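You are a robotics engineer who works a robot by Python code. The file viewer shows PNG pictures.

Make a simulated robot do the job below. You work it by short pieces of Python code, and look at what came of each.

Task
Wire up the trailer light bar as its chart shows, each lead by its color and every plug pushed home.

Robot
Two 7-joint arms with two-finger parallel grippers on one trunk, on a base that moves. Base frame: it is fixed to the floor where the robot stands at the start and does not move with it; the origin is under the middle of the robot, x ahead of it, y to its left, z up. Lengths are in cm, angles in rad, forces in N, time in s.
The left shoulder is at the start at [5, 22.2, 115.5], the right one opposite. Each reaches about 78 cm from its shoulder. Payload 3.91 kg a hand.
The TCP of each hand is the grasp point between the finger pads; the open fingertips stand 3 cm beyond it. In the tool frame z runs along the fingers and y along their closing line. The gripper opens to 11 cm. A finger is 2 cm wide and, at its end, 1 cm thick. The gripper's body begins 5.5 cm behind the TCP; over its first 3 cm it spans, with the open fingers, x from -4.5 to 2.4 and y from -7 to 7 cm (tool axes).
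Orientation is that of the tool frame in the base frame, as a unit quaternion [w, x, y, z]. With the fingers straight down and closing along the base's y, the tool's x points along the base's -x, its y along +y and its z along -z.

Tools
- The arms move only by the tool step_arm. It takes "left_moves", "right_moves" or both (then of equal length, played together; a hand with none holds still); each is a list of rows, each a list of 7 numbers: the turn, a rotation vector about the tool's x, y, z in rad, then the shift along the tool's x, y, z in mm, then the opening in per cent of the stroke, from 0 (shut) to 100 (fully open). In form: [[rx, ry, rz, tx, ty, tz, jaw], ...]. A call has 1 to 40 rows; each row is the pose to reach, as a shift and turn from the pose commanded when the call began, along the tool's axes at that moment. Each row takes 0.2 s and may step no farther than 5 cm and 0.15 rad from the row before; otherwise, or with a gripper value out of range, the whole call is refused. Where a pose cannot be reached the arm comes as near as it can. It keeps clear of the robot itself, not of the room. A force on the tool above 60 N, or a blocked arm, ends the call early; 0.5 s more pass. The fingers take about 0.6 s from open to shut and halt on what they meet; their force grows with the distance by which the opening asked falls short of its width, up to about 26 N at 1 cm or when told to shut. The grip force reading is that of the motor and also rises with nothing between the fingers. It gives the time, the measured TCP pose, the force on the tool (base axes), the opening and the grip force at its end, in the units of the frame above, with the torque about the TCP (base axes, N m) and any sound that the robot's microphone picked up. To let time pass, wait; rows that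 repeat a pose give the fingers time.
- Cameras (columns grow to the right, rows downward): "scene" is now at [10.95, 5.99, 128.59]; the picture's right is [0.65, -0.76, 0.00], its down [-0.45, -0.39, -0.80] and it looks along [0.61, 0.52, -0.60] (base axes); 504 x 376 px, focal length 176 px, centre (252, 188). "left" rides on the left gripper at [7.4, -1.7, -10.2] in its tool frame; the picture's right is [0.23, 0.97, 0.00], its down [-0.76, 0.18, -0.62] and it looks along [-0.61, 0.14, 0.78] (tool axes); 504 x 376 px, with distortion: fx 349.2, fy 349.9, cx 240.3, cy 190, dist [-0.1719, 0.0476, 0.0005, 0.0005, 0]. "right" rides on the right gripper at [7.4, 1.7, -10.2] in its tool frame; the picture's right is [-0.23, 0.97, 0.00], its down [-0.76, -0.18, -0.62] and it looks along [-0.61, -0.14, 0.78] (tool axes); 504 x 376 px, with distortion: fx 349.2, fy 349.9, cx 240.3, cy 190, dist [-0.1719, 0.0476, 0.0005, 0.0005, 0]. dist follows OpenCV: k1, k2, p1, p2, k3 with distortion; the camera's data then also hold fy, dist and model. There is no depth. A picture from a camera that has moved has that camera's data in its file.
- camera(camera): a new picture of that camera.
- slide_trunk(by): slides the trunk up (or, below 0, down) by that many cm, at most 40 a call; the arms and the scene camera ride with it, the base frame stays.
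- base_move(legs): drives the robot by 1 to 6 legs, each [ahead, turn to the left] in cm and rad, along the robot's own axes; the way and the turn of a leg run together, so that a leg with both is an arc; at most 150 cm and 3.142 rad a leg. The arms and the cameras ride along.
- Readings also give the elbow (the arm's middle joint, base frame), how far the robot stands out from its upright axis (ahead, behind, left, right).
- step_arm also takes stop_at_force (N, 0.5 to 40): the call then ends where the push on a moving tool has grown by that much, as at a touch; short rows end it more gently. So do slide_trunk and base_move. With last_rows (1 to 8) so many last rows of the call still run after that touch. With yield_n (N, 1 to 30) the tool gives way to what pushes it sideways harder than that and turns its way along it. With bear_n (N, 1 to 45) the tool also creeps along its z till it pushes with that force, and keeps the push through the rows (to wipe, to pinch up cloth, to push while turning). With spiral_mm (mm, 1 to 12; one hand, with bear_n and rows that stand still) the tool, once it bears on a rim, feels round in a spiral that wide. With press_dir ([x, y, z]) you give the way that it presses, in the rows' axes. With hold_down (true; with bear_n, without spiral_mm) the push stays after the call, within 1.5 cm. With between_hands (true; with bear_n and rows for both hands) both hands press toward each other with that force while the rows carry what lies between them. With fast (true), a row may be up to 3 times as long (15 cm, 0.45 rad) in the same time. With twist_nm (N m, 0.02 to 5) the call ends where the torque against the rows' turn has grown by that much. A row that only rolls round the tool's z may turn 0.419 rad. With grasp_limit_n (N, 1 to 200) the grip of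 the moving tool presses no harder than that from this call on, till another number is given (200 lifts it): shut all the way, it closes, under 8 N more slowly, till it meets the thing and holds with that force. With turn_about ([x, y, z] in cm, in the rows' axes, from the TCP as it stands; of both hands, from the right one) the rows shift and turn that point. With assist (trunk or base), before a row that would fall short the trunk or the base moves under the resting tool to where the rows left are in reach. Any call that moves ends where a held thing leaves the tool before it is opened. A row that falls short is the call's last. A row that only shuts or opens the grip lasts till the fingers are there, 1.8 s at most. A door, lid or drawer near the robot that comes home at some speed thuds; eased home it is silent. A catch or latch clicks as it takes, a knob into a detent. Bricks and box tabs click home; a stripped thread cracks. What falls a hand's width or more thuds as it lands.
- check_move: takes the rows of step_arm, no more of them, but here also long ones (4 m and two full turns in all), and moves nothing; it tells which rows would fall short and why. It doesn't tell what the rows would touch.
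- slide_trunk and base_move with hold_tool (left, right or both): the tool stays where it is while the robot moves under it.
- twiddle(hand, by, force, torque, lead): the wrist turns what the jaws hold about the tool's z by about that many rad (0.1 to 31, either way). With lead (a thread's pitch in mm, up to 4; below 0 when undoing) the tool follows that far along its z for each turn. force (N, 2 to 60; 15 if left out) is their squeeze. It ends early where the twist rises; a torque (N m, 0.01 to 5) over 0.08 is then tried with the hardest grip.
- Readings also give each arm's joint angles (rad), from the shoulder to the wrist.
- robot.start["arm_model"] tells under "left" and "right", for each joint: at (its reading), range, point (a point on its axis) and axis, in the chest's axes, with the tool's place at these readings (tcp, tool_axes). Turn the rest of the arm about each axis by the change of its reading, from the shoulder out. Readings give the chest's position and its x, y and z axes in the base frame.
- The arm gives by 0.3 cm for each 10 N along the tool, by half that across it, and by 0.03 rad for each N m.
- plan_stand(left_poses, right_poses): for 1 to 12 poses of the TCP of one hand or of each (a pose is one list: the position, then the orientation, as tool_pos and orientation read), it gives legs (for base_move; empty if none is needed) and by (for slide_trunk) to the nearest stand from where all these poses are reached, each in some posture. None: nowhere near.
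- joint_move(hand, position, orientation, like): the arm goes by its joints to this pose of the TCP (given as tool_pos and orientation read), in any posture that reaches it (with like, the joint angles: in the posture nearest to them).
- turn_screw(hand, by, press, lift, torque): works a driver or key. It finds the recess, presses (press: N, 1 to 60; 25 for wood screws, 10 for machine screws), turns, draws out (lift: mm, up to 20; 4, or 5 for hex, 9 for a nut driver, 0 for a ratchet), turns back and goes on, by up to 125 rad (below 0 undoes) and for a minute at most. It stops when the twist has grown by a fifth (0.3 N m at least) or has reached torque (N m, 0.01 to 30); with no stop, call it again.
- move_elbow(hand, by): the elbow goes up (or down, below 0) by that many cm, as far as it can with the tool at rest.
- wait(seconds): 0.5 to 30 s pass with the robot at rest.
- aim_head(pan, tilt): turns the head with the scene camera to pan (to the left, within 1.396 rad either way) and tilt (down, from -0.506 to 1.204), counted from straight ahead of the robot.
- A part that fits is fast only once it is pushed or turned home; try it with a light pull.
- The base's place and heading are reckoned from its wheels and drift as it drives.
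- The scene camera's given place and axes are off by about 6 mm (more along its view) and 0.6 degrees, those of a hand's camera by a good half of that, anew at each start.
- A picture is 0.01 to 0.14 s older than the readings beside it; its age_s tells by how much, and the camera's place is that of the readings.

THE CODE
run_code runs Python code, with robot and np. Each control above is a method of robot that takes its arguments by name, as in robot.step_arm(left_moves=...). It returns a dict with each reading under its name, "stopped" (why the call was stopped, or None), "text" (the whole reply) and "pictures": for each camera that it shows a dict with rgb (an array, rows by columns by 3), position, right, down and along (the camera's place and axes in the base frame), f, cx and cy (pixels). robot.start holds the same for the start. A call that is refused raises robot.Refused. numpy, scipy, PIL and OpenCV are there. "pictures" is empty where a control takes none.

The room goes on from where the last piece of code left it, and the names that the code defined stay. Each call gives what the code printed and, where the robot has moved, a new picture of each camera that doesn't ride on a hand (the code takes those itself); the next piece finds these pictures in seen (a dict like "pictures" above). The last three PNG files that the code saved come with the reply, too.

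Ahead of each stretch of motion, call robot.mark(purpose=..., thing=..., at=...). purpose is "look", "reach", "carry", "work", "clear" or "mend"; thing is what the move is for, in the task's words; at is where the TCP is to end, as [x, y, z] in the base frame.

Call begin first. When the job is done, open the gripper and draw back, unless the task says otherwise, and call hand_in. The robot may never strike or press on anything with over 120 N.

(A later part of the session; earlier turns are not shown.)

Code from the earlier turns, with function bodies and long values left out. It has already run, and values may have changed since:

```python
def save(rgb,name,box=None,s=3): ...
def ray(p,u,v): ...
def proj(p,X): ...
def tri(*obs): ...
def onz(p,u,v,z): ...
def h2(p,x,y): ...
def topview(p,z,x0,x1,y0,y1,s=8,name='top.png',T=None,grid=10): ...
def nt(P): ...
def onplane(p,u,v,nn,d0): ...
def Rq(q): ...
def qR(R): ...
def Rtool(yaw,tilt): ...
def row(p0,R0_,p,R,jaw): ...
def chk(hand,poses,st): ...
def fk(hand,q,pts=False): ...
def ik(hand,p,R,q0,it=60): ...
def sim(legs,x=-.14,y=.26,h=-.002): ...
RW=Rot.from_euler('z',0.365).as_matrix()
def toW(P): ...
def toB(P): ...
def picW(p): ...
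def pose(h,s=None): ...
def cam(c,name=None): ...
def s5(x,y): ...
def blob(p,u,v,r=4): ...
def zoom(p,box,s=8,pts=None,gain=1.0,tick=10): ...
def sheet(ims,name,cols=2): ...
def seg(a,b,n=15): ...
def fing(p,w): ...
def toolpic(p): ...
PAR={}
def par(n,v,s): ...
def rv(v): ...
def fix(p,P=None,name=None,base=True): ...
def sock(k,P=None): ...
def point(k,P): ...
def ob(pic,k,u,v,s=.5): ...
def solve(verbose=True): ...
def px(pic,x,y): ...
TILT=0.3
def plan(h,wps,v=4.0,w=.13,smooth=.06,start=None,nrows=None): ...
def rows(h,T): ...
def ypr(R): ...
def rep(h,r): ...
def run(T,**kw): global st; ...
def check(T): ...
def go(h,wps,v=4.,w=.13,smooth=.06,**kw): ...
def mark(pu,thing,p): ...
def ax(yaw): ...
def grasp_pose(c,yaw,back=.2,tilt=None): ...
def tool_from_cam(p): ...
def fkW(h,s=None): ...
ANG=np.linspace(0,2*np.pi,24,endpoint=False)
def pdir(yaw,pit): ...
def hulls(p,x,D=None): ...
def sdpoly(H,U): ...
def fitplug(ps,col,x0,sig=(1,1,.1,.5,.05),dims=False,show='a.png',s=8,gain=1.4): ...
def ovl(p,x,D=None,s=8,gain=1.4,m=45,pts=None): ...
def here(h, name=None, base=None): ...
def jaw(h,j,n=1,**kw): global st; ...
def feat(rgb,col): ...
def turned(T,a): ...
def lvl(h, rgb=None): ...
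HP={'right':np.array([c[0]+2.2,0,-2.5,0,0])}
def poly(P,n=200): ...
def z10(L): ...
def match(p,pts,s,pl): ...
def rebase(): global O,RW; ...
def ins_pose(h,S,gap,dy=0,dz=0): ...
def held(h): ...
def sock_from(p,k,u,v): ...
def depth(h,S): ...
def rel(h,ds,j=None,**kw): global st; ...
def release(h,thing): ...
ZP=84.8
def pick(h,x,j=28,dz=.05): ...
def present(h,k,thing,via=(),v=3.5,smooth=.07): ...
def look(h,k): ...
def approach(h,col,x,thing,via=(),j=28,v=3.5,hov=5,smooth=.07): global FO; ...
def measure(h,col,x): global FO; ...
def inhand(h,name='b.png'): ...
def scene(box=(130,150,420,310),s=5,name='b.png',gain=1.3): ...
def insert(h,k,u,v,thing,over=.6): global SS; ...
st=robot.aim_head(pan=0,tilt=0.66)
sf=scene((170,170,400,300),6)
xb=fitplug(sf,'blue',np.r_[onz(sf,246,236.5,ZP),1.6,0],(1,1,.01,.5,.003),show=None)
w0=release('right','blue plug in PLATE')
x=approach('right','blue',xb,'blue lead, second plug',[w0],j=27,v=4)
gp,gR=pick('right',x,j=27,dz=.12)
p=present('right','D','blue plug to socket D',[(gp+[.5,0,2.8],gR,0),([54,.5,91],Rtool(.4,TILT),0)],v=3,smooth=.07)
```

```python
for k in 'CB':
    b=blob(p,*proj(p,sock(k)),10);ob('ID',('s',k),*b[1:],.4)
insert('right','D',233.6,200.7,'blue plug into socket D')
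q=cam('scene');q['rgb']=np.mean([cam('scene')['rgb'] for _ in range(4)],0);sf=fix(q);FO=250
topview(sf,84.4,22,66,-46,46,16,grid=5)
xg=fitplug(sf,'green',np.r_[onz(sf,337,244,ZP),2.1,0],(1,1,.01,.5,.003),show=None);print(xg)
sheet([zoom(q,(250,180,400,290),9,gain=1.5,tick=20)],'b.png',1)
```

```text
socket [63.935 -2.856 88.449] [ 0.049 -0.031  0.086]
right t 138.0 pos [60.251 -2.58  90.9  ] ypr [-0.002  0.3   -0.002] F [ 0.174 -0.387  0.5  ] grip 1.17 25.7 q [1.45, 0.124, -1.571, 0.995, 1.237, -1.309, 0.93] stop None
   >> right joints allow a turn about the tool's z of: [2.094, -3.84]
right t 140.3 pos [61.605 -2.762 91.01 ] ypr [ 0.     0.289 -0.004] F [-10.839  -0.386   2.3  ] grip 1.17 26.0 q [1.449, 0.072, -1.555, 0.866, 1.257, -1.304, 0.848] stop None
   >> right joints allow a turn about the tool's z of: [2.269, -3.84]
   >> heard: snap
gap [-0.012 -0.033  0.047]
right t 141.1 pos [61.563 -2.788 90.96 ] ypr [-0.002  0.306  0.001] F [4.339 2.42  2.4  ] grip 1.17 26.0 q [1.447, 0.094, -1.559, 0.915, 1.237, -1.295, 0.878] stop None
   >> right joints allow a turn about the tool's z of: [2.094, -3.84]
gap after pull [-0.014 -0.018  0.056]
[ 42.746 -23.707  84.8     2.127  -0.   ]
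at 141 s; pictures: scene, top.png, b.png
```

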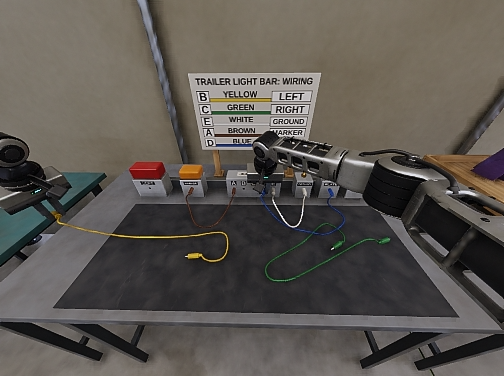

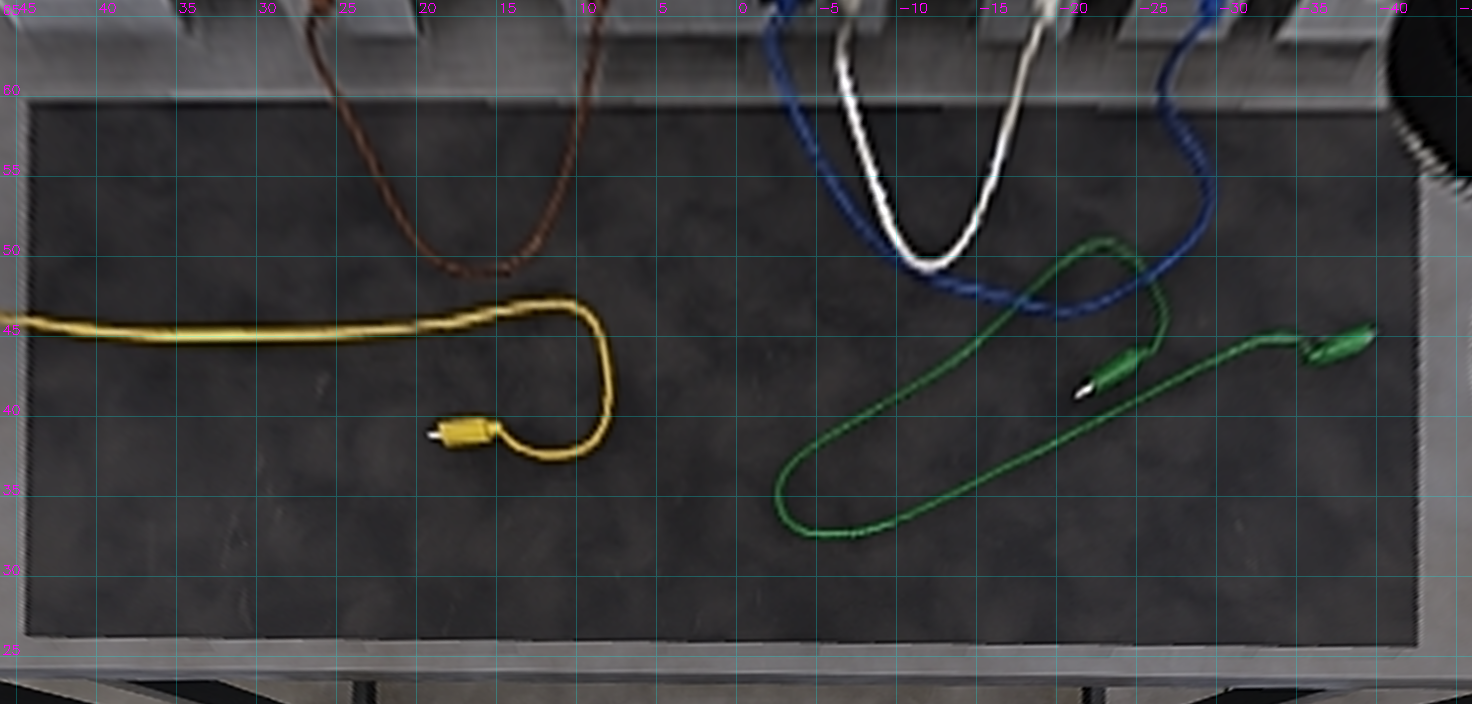

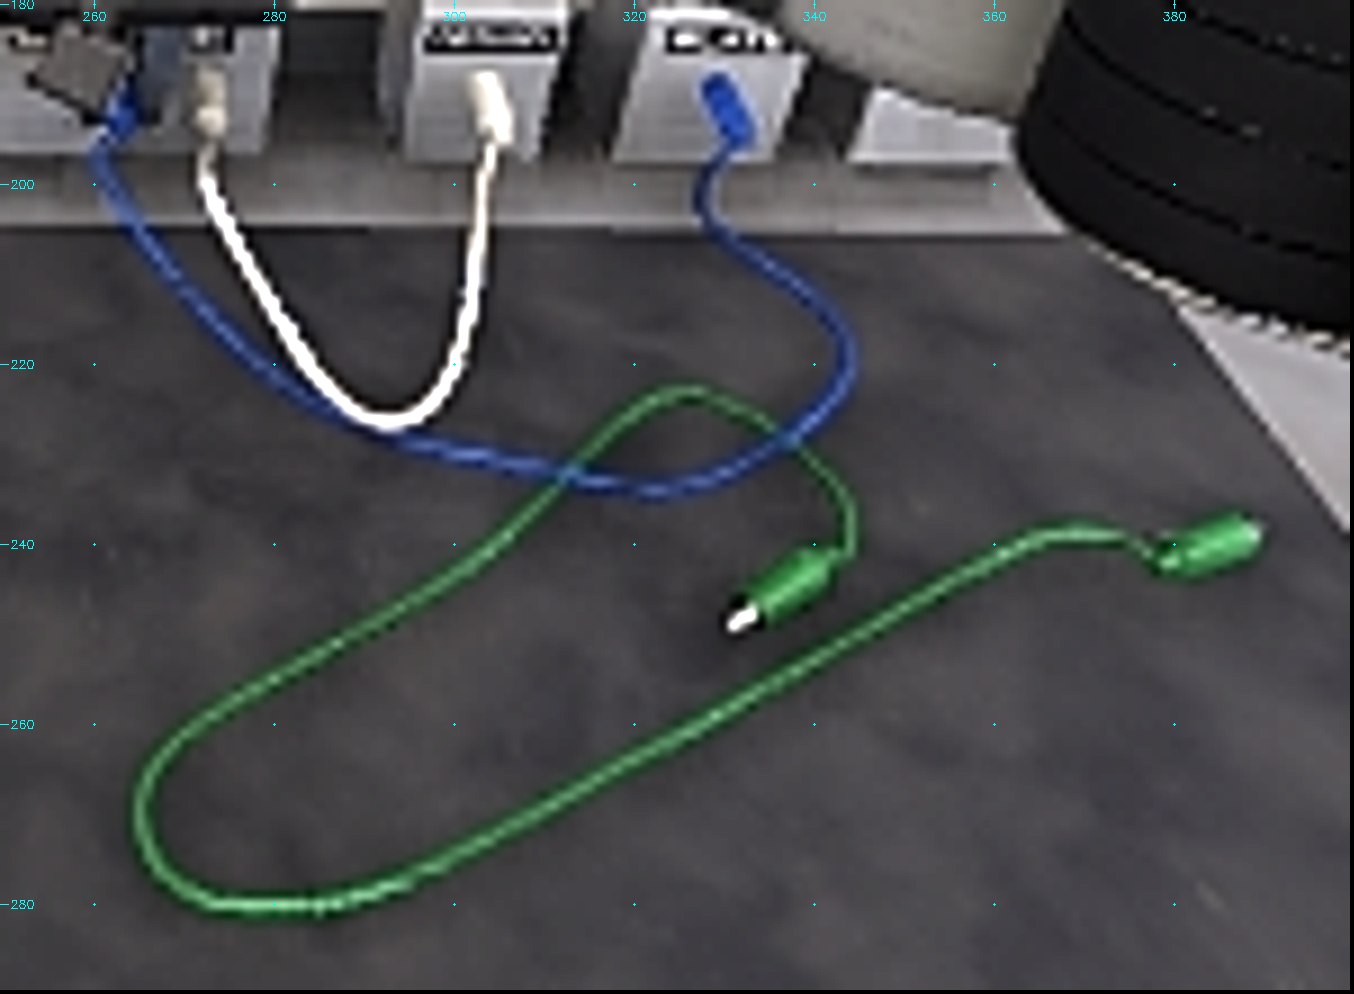

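```python
xg[1]+=.3
gp,gR=grasp_pose(xg[:3],xg[3]);p0,R=pose('right')
print(check({'right':plan('right',[(p0-5*R[:,2],R,21),(gp-7.5*gR[:,2],gR,21),(gp,gR,21)])}))
w0=release('right','blue plug in socket D')
x=approach('right','green',xg,'green lead, first plug',[w0],j=18,v=4)
```

```text
every row is in reach
right t 142.0 pos [61.523 -2.752 91.07 ] ypr [-0.002  0.306  0.001] F [ 0.21  -0.293  1.2  ] grip 2.27 0.2 q [1.447, 0.093, -1.557, 0.911, 1.237, -1.293, 0.876] stop None
   >> left_mean force: [0.25, 0.15, -0.3]
   >> right_mean force: [0.06, 0.87, 0.35]
   >> right joints allow a turn about the tool's z of: [2.269, -3.84]
right t 146.7 pos [ 43.922 -25.396  92.12 ] ypr [2.12  0.31  0.013] F [-0.106 -0.281  0.9  ] grip 2.0 0.0 q [1.328, 1.0, -1.4, 1.648, 1.749, -1.531, -1.48] stop None
   >> right joints allow a turn about the tool's z of: [4.538, -1.396]
[ 42.13  -22.714  84.797   2.096  -0.001]
at 147 s; pictures: scene, a.png
```

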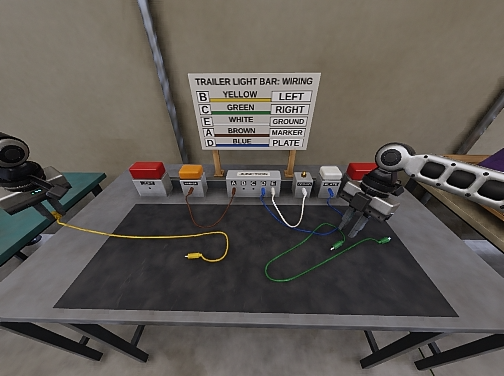

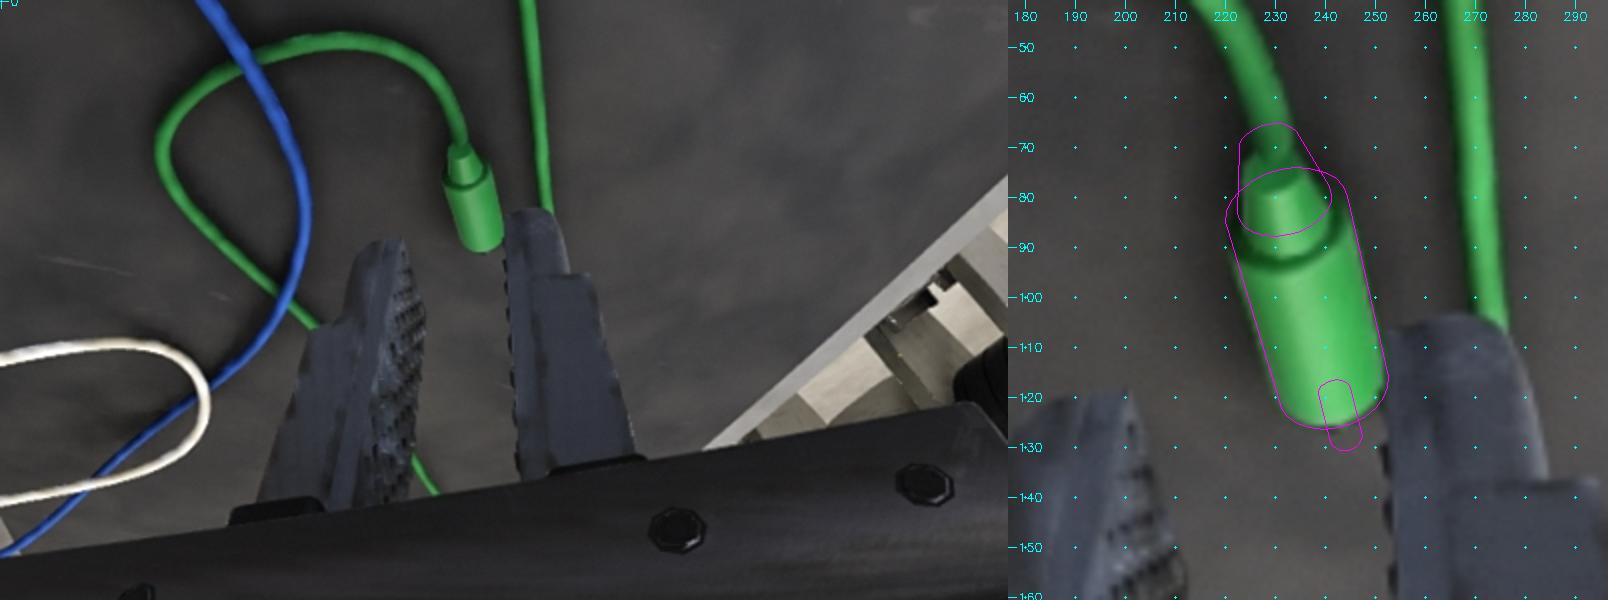

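```python
p=here('right');q=cam('scene');q['rgb']=np.mean([cam('scene')['rgb'] for _ in range(4)],0);sf=fix(q);FO=100
ims=[];XS={}
for pit in(-.15,-.25,-.35,-.45):
    z=ZP-.65+.65*np.cos(pit)-1.4*np.sin(pit)
    c=onz(p,236,100,z);xx=fitplug(p,'green',np.r_[c,2.1,pit],(1,1,.01,.5,.002),show=None);XS[pit]=xx
    xs=fitplug(sf,'green',xx,(1,1,.01,.5,.002),show=None)
    print(xx,xs);a=ovl(p,xx,s=5,m=40,gain=1.4)
    d=pdir(*xx[3:5]);b=np.array([-np.sin(xx[3]),np.cos(xx[3]),0]);ring=np.outer(np.cos(ANG),b)+np.outer(np.sin(ANG),np.cross(d,b))
    ims.append(ovl(p,xx,s=5,m=40,gain=1.4,pts=proj(p,np.r_[xx[:3]-1.4*d+.62*ring,xx[:3]-2.2*d+.3*ring])))
ims+=[ovl(sf,XS[k],s=14,m=14,gain=1.4) for k in XS]
sheet(ims,'a.png',4)
sheet([zoom(p,(200,55,285,135),10,gain=1.5)],'b.png',1)
print([onz(p,u,v,84.35) for u,v in((268,50),(271,80),(273,100))])
```

```text
[ 42.185 -22.847  85.002   2.089  -0.15 ] [ 42.666 -23.633  85.002   2.092  -0.15 ]
[ 42.233 -22.956  85.129   2.082  -0.248] [ 42.571 -23.557  85.129   2.07   -0.248]
[ 42.277 -23.059  85.245   2.073  -0.347] [ 42.489 -23.492  85.245   2.058  -0.347]
[ 42.349 -23.203  85.349   2.064  -0.446] [ 42.4   -23.414  85.349   2.031  -0.446]
[array([ 41.565, -25.951,  84.35 ]), array([ 40.679, -24.255,  84.35 ]), array([ 40.005, -22.972,  84.35 ])]
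at 147 s; pictures: a.png, b.png
```

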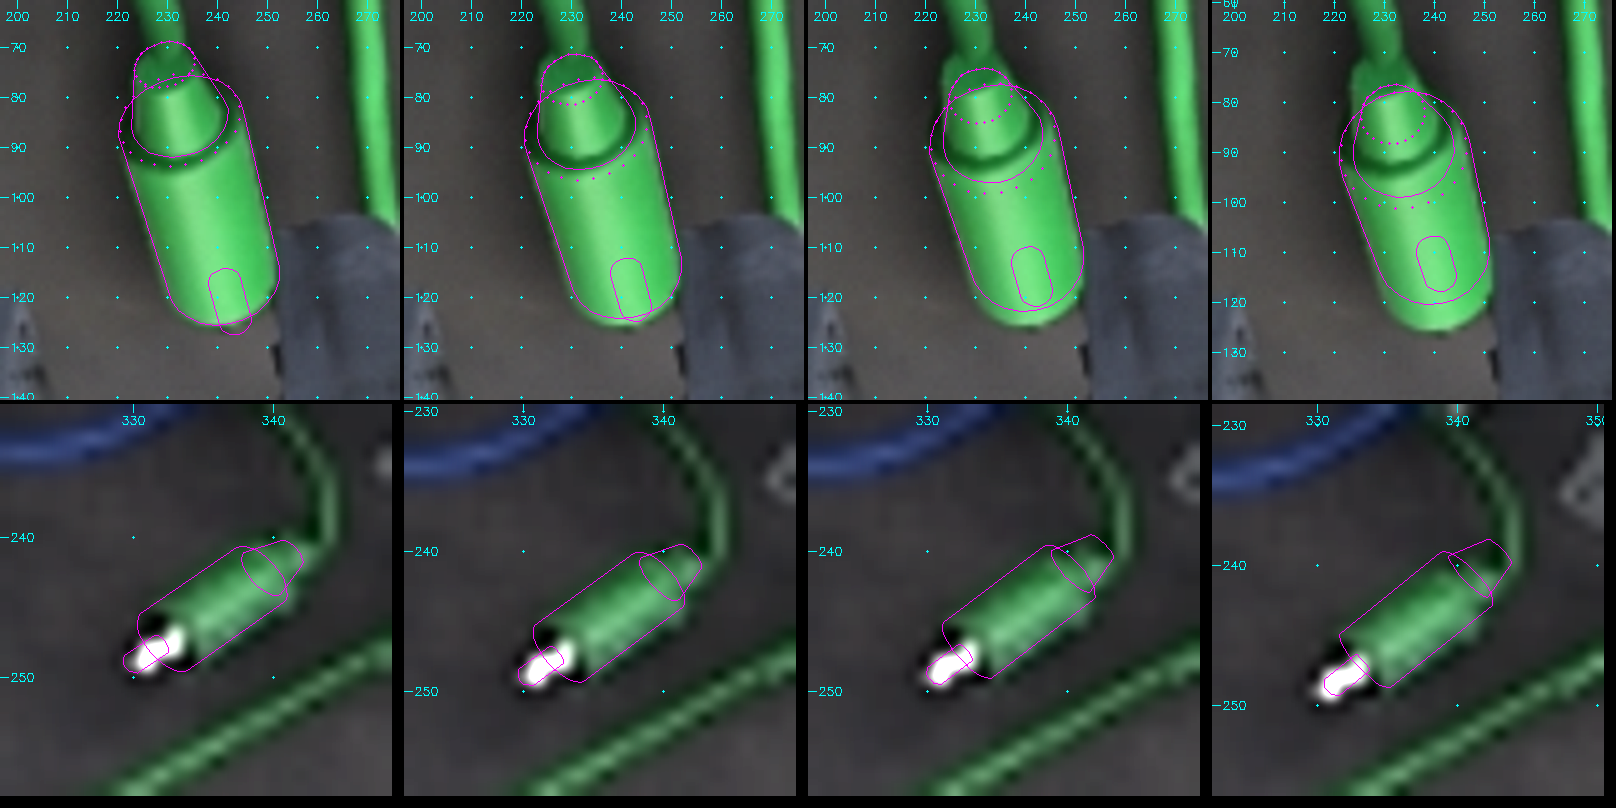

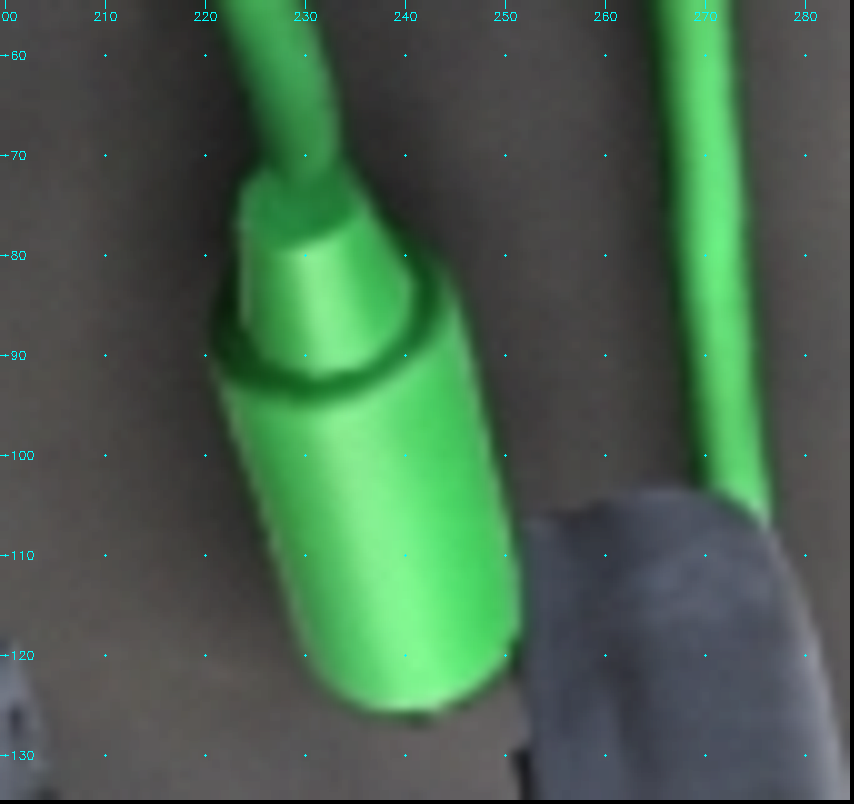

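```python
pit=-.16;c=np.array([42.19,-22.86,85.02]);yw=2.088
gR=Rtool(yw,TILT+pit);M=gR@Rtool(0,TILT).T;HP['right']=np.array([.97,0,-2.55,0,0]);gp=c-M@HP['right'][:3];print(gp)
T=plan('right',[(gp-2.5*gR[:,2],gR,19),(gp,gR,19)],v=2.2,smooth=.1)+[(gp,gR,19),(gp,gR,0)]
run({'right':T});inhand('right','a.png')
q=lvl('right');sheet([ovl(q,HP['right'],s=7,m=55,gain=1.5),zoom(q,(170,80,280,190),7,gain=1.5)],'a.png')
```

```text
[ 42.463 -23.339  87.692]
right t 148.5 pos [ 42.536 -23.352  87.69 ] ypr [ 2.089  0.135 -0.003] F [-0.493 -0.455 -0.4  ] grip 1.14 26.2 q [1.29, 0.981, -1.496, 1.808, 1.51, -1.41, -1.26] stop None
   >> left_mean force: [0.1, 0.06, -0.11]
   >> right_mean force: [-0.32, 0.16, 0.24]
   >> right joints allow a turn about the tool's z of: [4.189, -1.745]
at 149 s; pictures: scene, a.png
```

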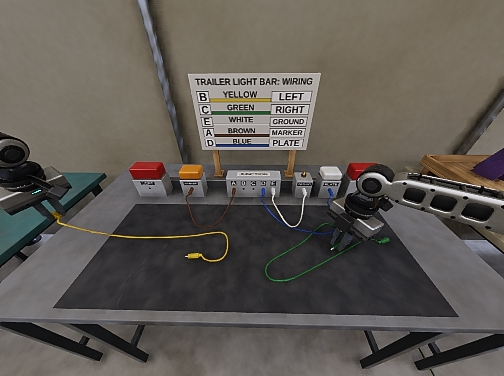

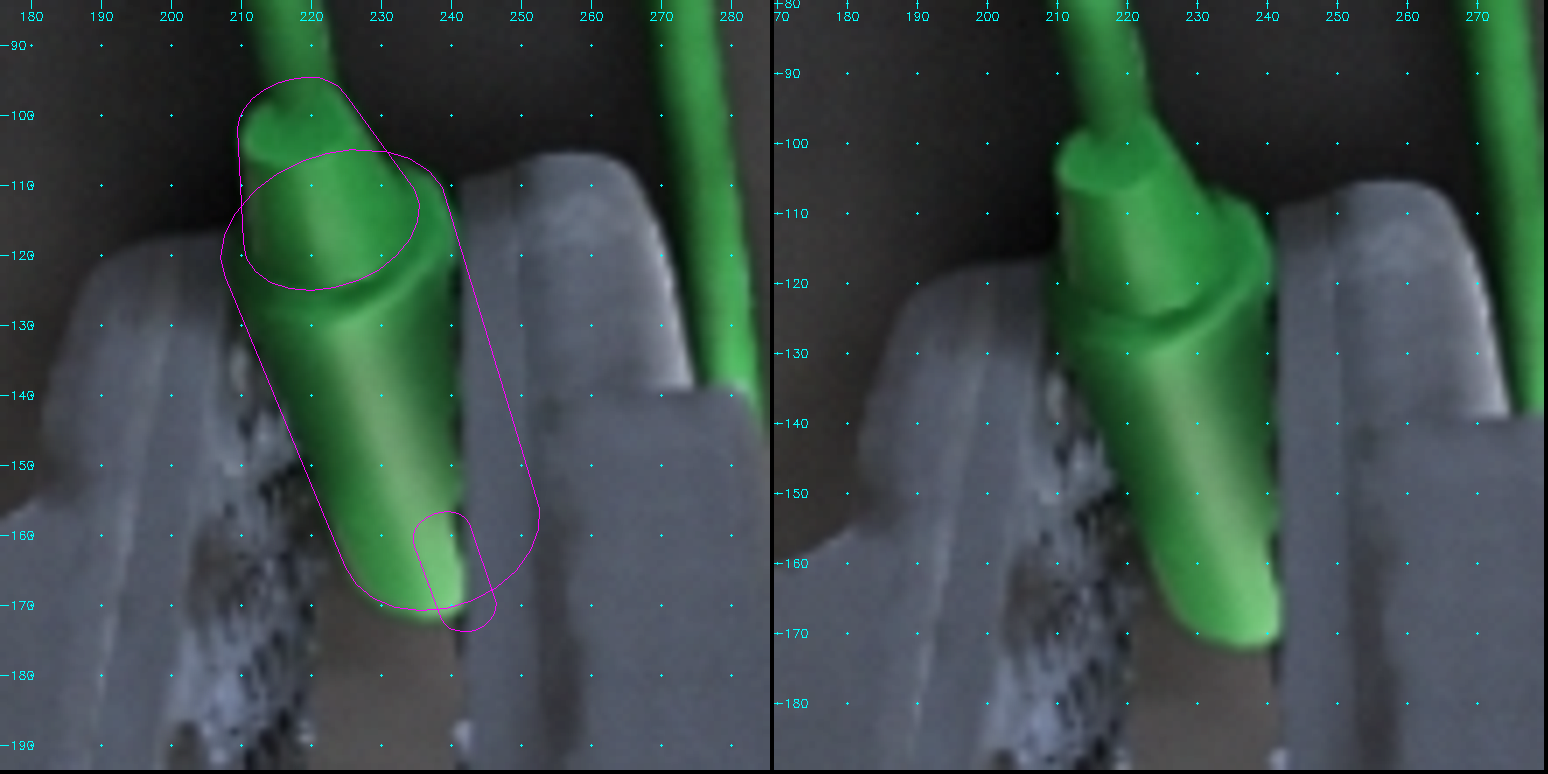

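```python
HP['right']=np.array([1.02,-.04,-2.52,0,0])
p=present('right','C','green plug to socket C',[(gp+[-.7,1,2.2],gR,0),([39.5,-12,91.5],Rtool(1.5,.25),0),([44,0,92],Rtool(.8,TILT),0),([53,2,91.2],Rtool(.15,TILT),0)],v=3.2,smooth=.05)
sf=scene((170,170,400,300),6)
```

```text
right t 153.0 pos [58.16   1.751 91.03 ] ypr [-0.004  0.3    0.001] F [-0.116  0.258  0.4  ] grip 1.14 26.1 q [1.375, 0.028, -1.438, 0.998, 1.091, -1.403, 0.995] stop None
   >> right joints allow a turn about the tool's z of: [2.094, -4.014]
expected [235.775 200.658] blob (np.float64(235.73400732089942), np.float64(201.61882200072893))
at 153 s; pictures: scene, a.png, b.png
```

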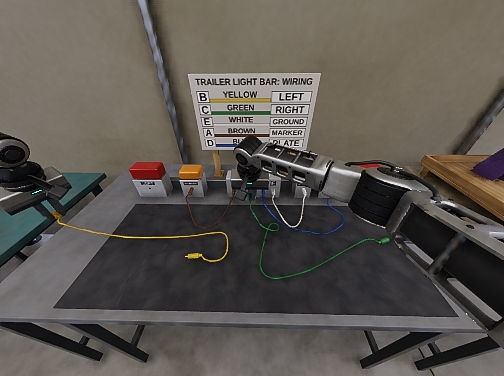

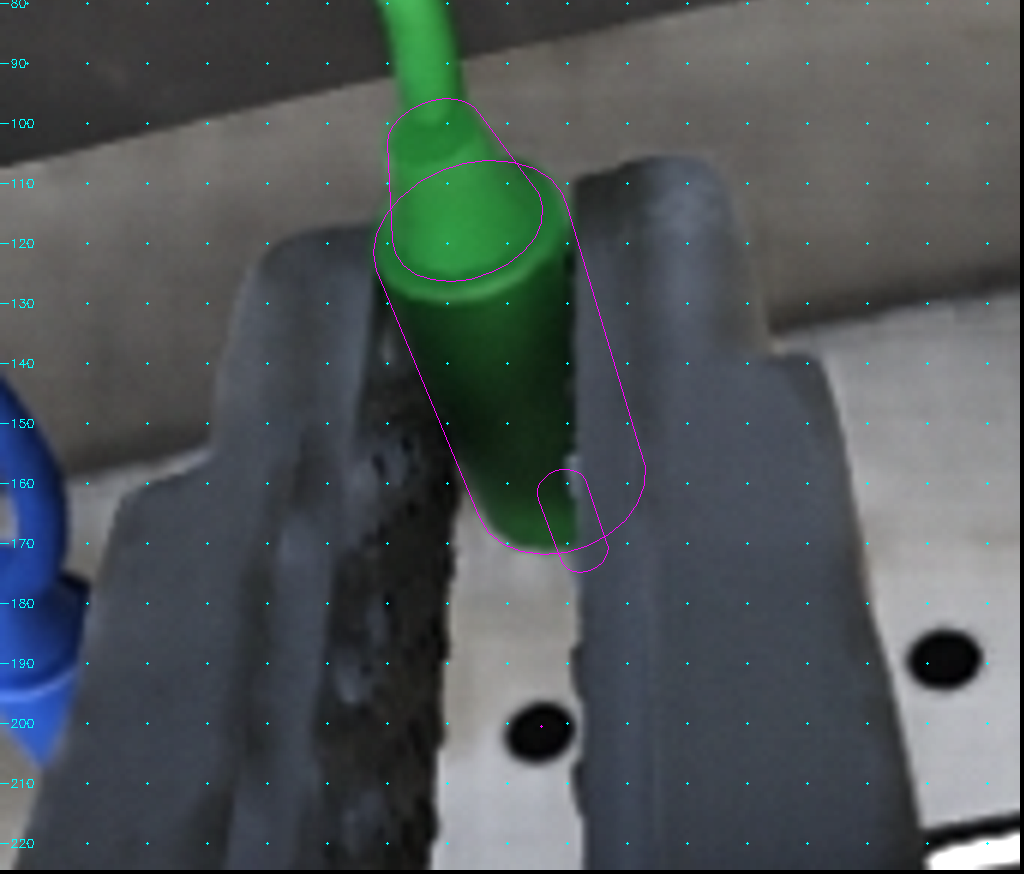

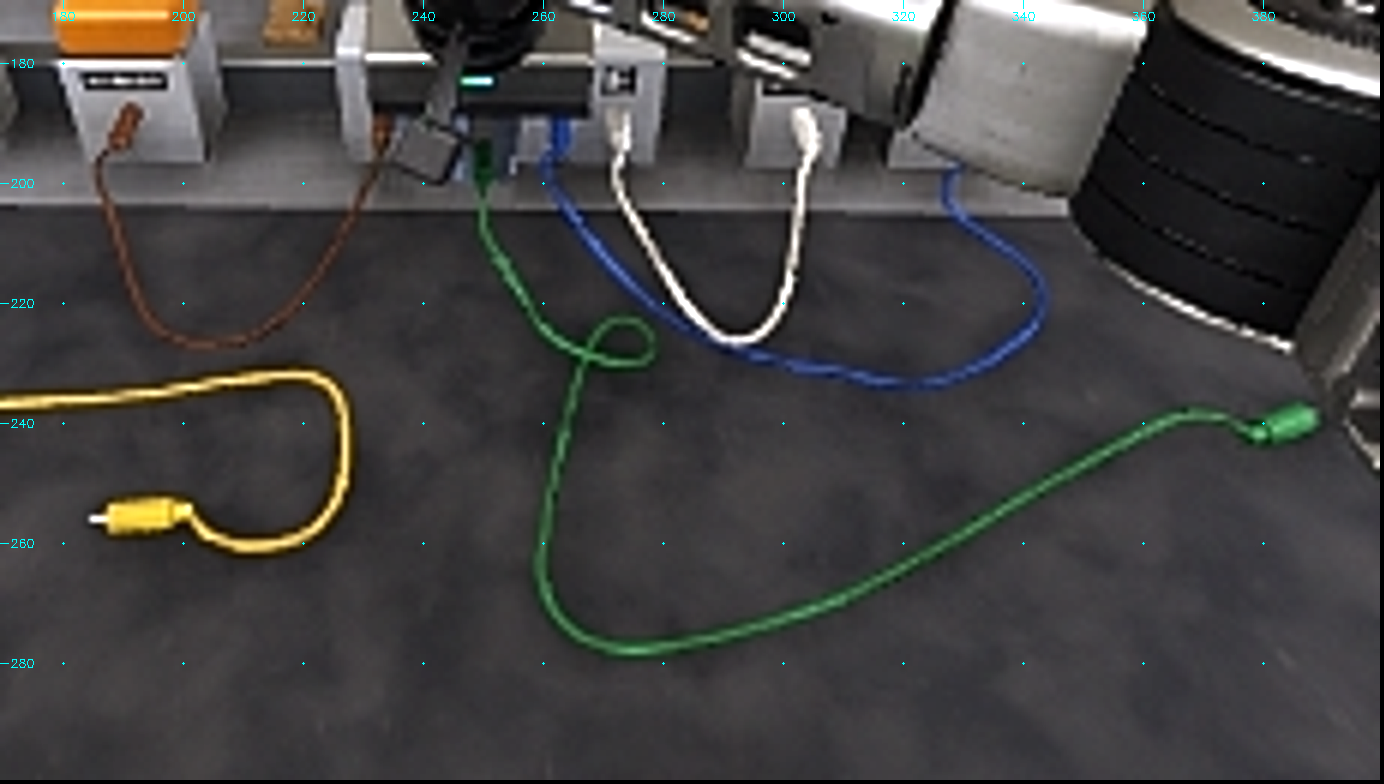

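```python
HP['right'][2]-=.04
print(toW(st['right_elbow']),st['chest position'])
b=blob(p,*proj(p,sock('B')),10);ob('IC',('s','B'),*b[1:],.4)
insert('right','C',235.5,201.6,'green plug into socket C')
q=cam('scene');sf=fix(q);FO=250
xg=fitplug(sf,'green',np.r_[onz(sf,385,240,ZP),-1.25,0],(1,1,.01,.5,.003),show=None);print(xg,toW(st['right_elbow']))
```

```text
[ 34.812 -20.79  109.83 ] [10.23, 31.82, 115.18]
socket [63.934  0.749 88.404] [ 0.022 -0.023  0.041]
right t 154.4 pos [60.223  0.959 90.95 ] ypr [-0.015  0.3    0.   ] F [-0.116  0.258  0.1  ] grip 1.14 26.4 q [1.381, -0.002, -1.424, 0.874, 1.096, -1.372, 0.915] stop None
   >> right joints allow a turn about the tool's z of: [2.443, -3.84]
right t 156.7 pos [61.712  0.823 90.92 ] ypr [-0.015  0.285 -0.001] F [-12.789  -2.428   2.   ] grip 1.15 26.0 q [1.393, -0.077, -1.407, 0.695, 1.115, -1.349, 0.813] stop None
   >> right joints allow a turn about the tool's z of: [2.269, -3.84]
   >> heard: snap
gap [-0.158  0.004  0.08 ]
right t 157.4 pos [61.667  0.818 90.87 ] ypr [-0.013  0.302  0.002] F [2.811 0.646 0.3  ] grip 1.15 26.2 q [1.388, -0.049, -1.41, 0.759, 1.096, -1.347, 0.85] stop None
   >> right joints allow a turn about the tool's z of: [2.269, -3.84]
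gap after pull [-0.157 -0.004  0.09 ]
[ 43.973 -35.177  84.8    -1.947   0.   ] [ 34.827 -18.69  110.02 ]
at 157 s; pictures: scene
```

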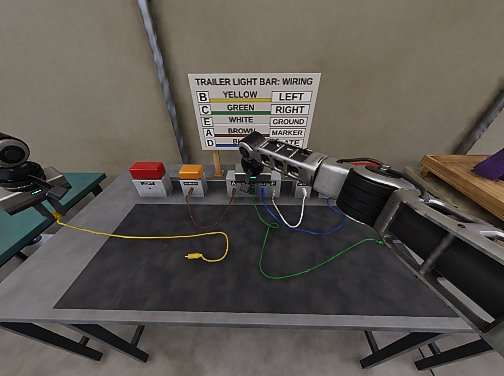

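```python
w0=release('right','green plug in socket C')
x=approach('right','green',[43.9,-37.2,ZP,-1.25],'green lead, second plug',[w0],j=27,v=4)
```

```text
right t 158.0 pos [61.32   1.003 90.76 ] ypr [-0.015  0.298  0.003] F [ 0.142  0.374 -0.2  ] grip 2.28 0.1 q [1.384, -0.045, -1.41, 0.77, 1.098, -1.351, 0.855] stop None
   >> left_mean force: [0.33, 0.12, -0.37]
   >> right_mean force: [1.35, 0.76, 0.61]
   >> right joints allow a turn about the tool's z of: [2.269, -3.84]
right t 161.5 pos [ 43.355 -34.826  92.18 ] ypr [-1.251  0.299  0.002] F [-0.045  0.445 -0.3  ] grip 2.87 0.1 q [1.216, 1.134, -1.306, 1.911, 1.141, -1.693, 2.004] stop None
   >> right joints allow a turn about the tool's z of: [1.047, -5.061]
[ 44.174 -37.29   84.801  -1.243   0.001]
at 161 s; pictures: scene, a.png
```

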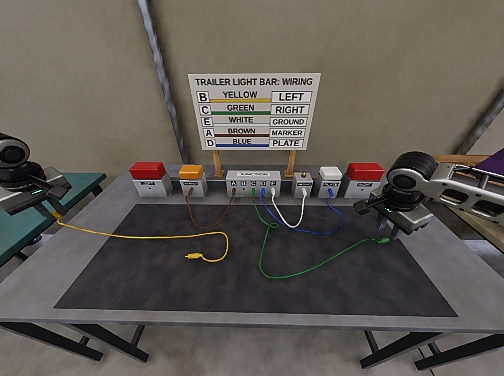

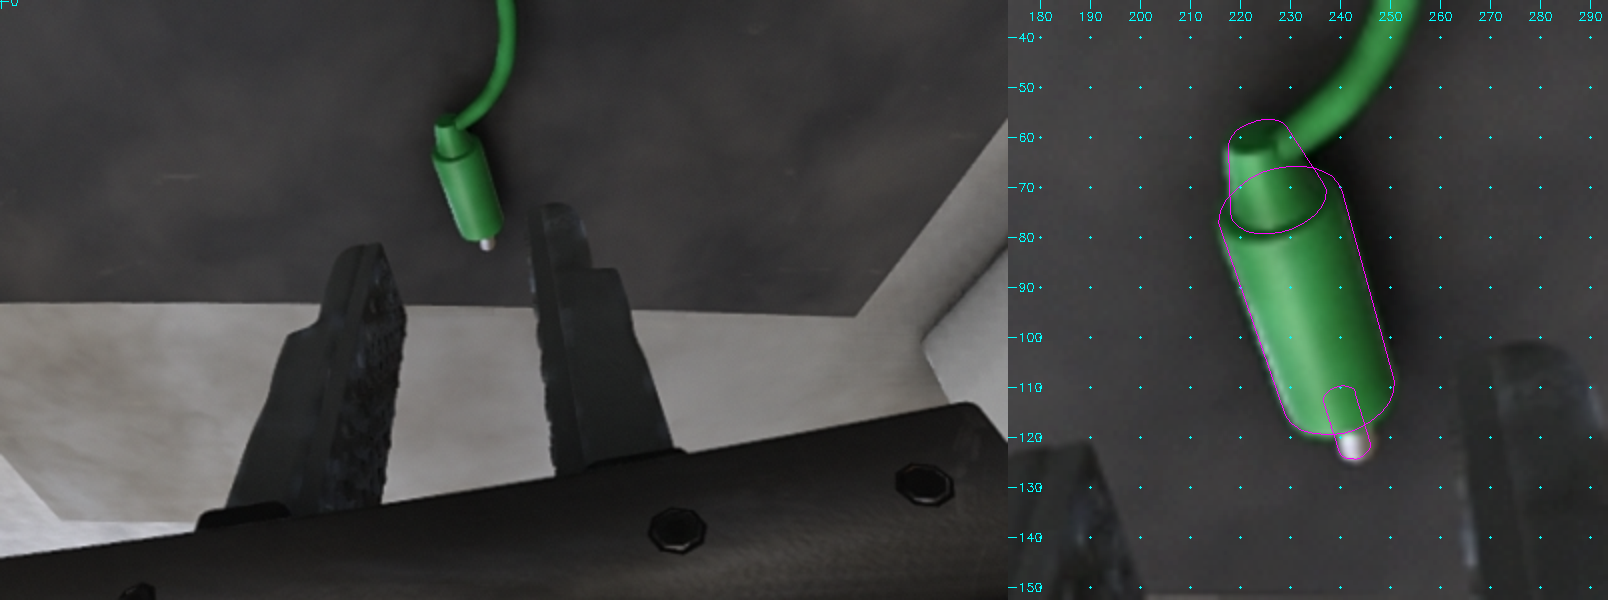

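```python
gp,gR=pick('right',x,j=27,dz=.1);inhand('right')
assert 1.05<st['right_grip_width']<1.35
p=present('right','R','green plug to RIGHT',[(gp+[.5,0,2.8],gR,0),([54,-38,91],Rtool(-.2,TILT),0)],v=3,smooth=.08)
```

```text
right t 163.3 pos [ 43.836 -36.548  87.24 ] ypr [-1.239  0.3   -0.001] F [ 0.116 -0.258  0.6  ] grip 1.14 26.0 q [1.124, 1.134, -1.34, 1.834, 1.066, -1.564, 1.963] stop None
   >> left_mean force: [0.31, -0.43, -0.37]
   >> right_mean force: [0.1, -0.36, 0.21]
   >> right joints allow a turn about the tool's z of: [1.047, -5.061]
HP [ 0.97   0.    -2.484  0.     0.   ]
right t 166.5 pos [ 58.033 -37.969  91.09 ] ypr [-0.005  0.301 -0.007] F [-0.48  -0.139  0.1  ] grip 1.14 25.9 q [1.285, 0.934, -1.306, 1.255, 1.295, -1.265, 0.339] stop None
   >> right joints allow a turn about the tool's z of: [2.618, -3.316]
expected [232.059 198.429] blob (np.float64(233.57487051083783), np.float64(200.28413358862952))
at 167 s; pictures: scene, b.png, a.png
```

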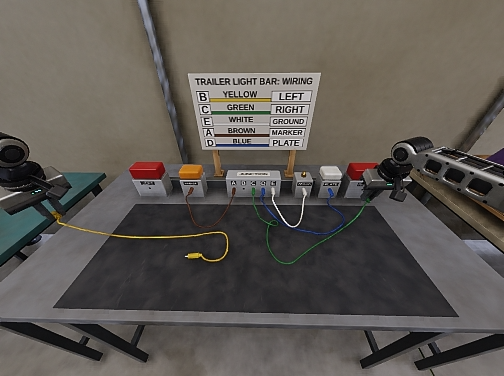

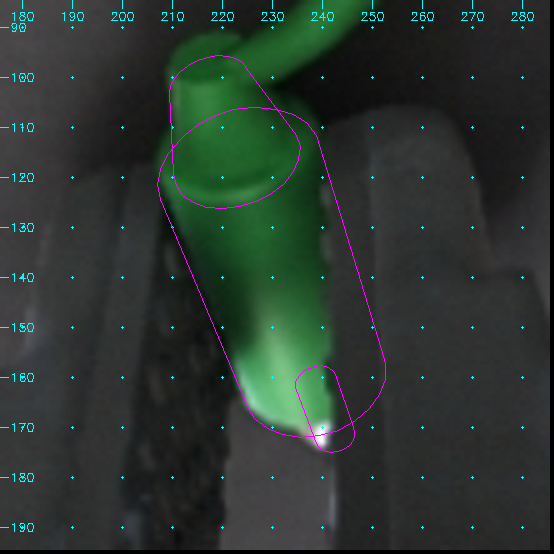

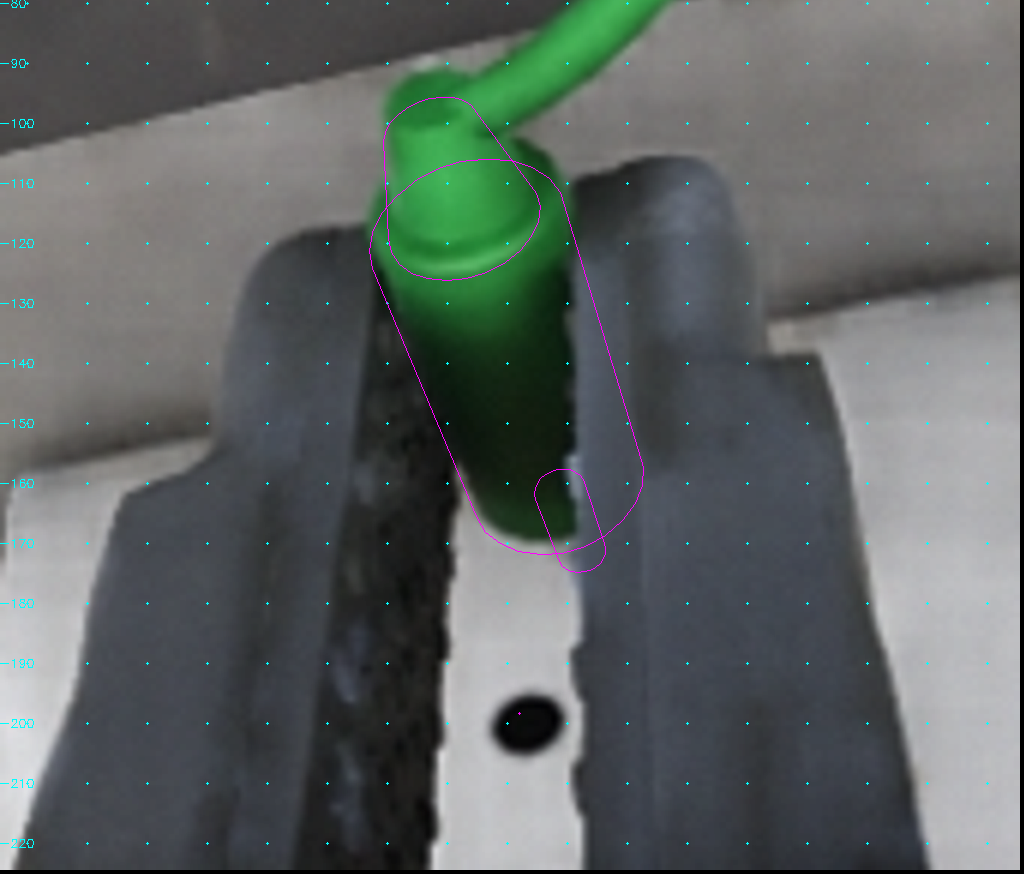

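```python
HP['right']=np.array([.85,-.05,-2.52,0,0])
insert('right','R',233.5,200.3,'green plug into RIGHT')
solve(False);print(PAR['bar'],PAR['base3'],PAR['yL'])
Zb=RW.T@np.array(st['chest axes']).T;cp=toW(st['chest position']);q0=np.array(st['left_joint angles']);print(q0,cp)
qq=[1.3,1.1,-1.2,1.5,1.25,-1.45,.65]
for tp,yw in(([51,43,99],.3),([62.4,39.7,91],0),([39.2,14.6,92.2],1.62),([39.2,16,87.4],1.62),([40,22,87.4],1.62),([62.2,4.4,91],0)):
    qq,e=ik('left',Zb.T@(np.array(tp)-cp),Zb.T@Rtool(yw,TILT),qq,200);print(tp,qq,e)
```

```text
socket [ 63.687 -39.089  88.45 ] [0.069 0.057 0.087]
right t 167.9 pos [ 60.12  -39.037  90.82 ] ypr [-0.01   0.302  0.001] F [-0.116  0.258 -0.2  ] grip 1.14 25.5 q [1.299, 0.864, -1.293, 1.094, 1.312, -1.257, 0.243] stop None
   >> right joints allow a turn about the tool's z of: [2.793, -3.142]
right t 170.2 pos [ 61.47  -39.057  90.95 ] ypr [-0.008  0.286 -0.   ] F [-11.437   2.835   0.1  ] grip 1.14 25.7 q [1.318, 0.789, -1.288, 0.96, 1.319, -1.271, 0.176] stop None
   >> right joints allow a turn about the tool's z of: [2.793, -3.142]
   >> heard: snap
gap [0.004 0.037 0.052]
right t 171.0 pos [ 61.35  -39.065  90.89 ] ypr [-0.008  0.306  0.   ] F [ 4.707  0.57  -1.5  ] grip 1.14 25.9 q [1.307, 0.815, -1.283, 1.007, 1.311, -1.251, 0.202] stop None
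   >> right joints allow a turn about the tool's z of: [2.793, -3.142]
gap after pull [0.072 0.043 0.067]
rms 0.33982416033389556 []
[63.89   0.008 88.386] [-0.049  0.001  0.   ] [39.699]
[-0.658  2.035  0.291  1.527  1.672 -1.098  1.309] [  0.145  -0.207 115.14 ]
[51, 43, 99] [ 1.33   1.151 -1.177  1.523  1.288 -1.494  0.623] 2.114168737972997e-05
[62.4, 39.7, 91] [ 1.314  0.703 -1.224  0.834  1.282 -1.27   0.088] 4.1540931314088814e-05
[39.2, 14.6, 92.2] [ 1.266  0.544 -1.376  1.9    1.265 -1.977  2.906] 8.386184404044308e-05
[39.2, 16, 87.4] [ 1.188  0.586 -1.437  1.88   1.162 -1.877  2.864] 5.9137783686763785e-05
[40, 22, 87.4] [ 1.191  0.76  -1.429  1.909  1.152 -1.82   2.726] 4.460931902044576e-07
[62.2, 4.4, 91] [ 1.422  0.077 -1.493  0.851  1.203 -1.307  0.793] 8.504885805694284e-05
at 171 s; pictures: scene
```

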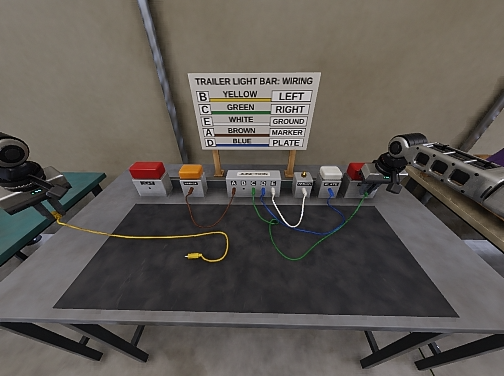

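```python
w0=release('right','green plug in RIGHT')
mark('clear','green plug in RIGHT',[50,-33,100])
go('right',[w0,([50,-33,100],Rtool(0,TILT),27)],v=3.5,smooth=.1)
pr=here('right')
def seated(p,ks,s=5,m=35): return [ovl(p,np.r_[sock(k)-[1.4,0,0],0,0],s=s,m=m,gain=1.3) for k in ks]
sheet([zoom(pr,(0,50,504,300),3,tick=1000)],'b.png',1)
tp=np.array([51,43,99.]);tR=Rtool(.3,TILT)
mark('carry','yellow plug to LEFT',ins_pose('left',sock('L'),1.3)[0])
st=robot.joint_move(hand='left',position=toB(tp),orientation=[float(a) for a in qR(RW@tR)],like=[1.33,1.151,-1.177,1.523,1.288,-1.494,0.623]);rep('left',st)
p=present('left','L','yellow plug to LEFT',[([55.5,39,92],Rtool(.03,TILT),0)],v=3,smooth=.1)
sf=scene((90,150,400,310),5,name='c.png')
```

```text
right t 172.0 pos [ 61.322 -39.054  90.91 ] ypr [-0.01   0.306  0.001] F [-0.129 -0.058  0.   ] grip 2.36 0.0 q [1.306, 0.815, -1.283, 1.007, 1.311, -1.251, 0.201] stop None
   >> left_mean force: [-0.11, -0.08, -0.02]
   >> right_mean force: [0.31, 0.61, -0.48]
   >> right joints allow a turn about the tool's z of: [2.793, -3.142]
right t 174.1 pos [ 49.901 -32.985 100.11 ] ypr [-0.002  0.296 -0.001] F [ 0.187 -0.071  0.5  ] grip 2.87 0.1 q [1.361, 1.117, -1.199, 1.758, 1.339, -1.527, 0.62] stop None
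   >> right joints allow a turn about the tool's z of: [2.443, -3.491]
left t 178.2 pos [51.11  42.992 98.89 ] ypr [ 0.3    0.303 -0.002] F [-0.2   -0.245  0.   ] grip 1.14 26.5 q [1.269, 1.141, -1.093, 1.527, 1.258, -1.518, 0.618] stop None
left t 179.9 pos [58.633 38.602 91.06 ] ypr [-0.002  0.303 -0.004] F [0.2   0.245 0.   ] grip 1.14 25.8 q [1.23, 0.859, -1.175, 1.162, 1.246, -1.312, 0.248] stop None
   >> left joints allow a turn about the tool's z of: [3.142, -2.793]
expected [240.453 203.456] blob (np.float64(243.140286671388), np.float64(206.354062985589))
at 180 s; pictures: scene, b.png, a.png, c.png
```

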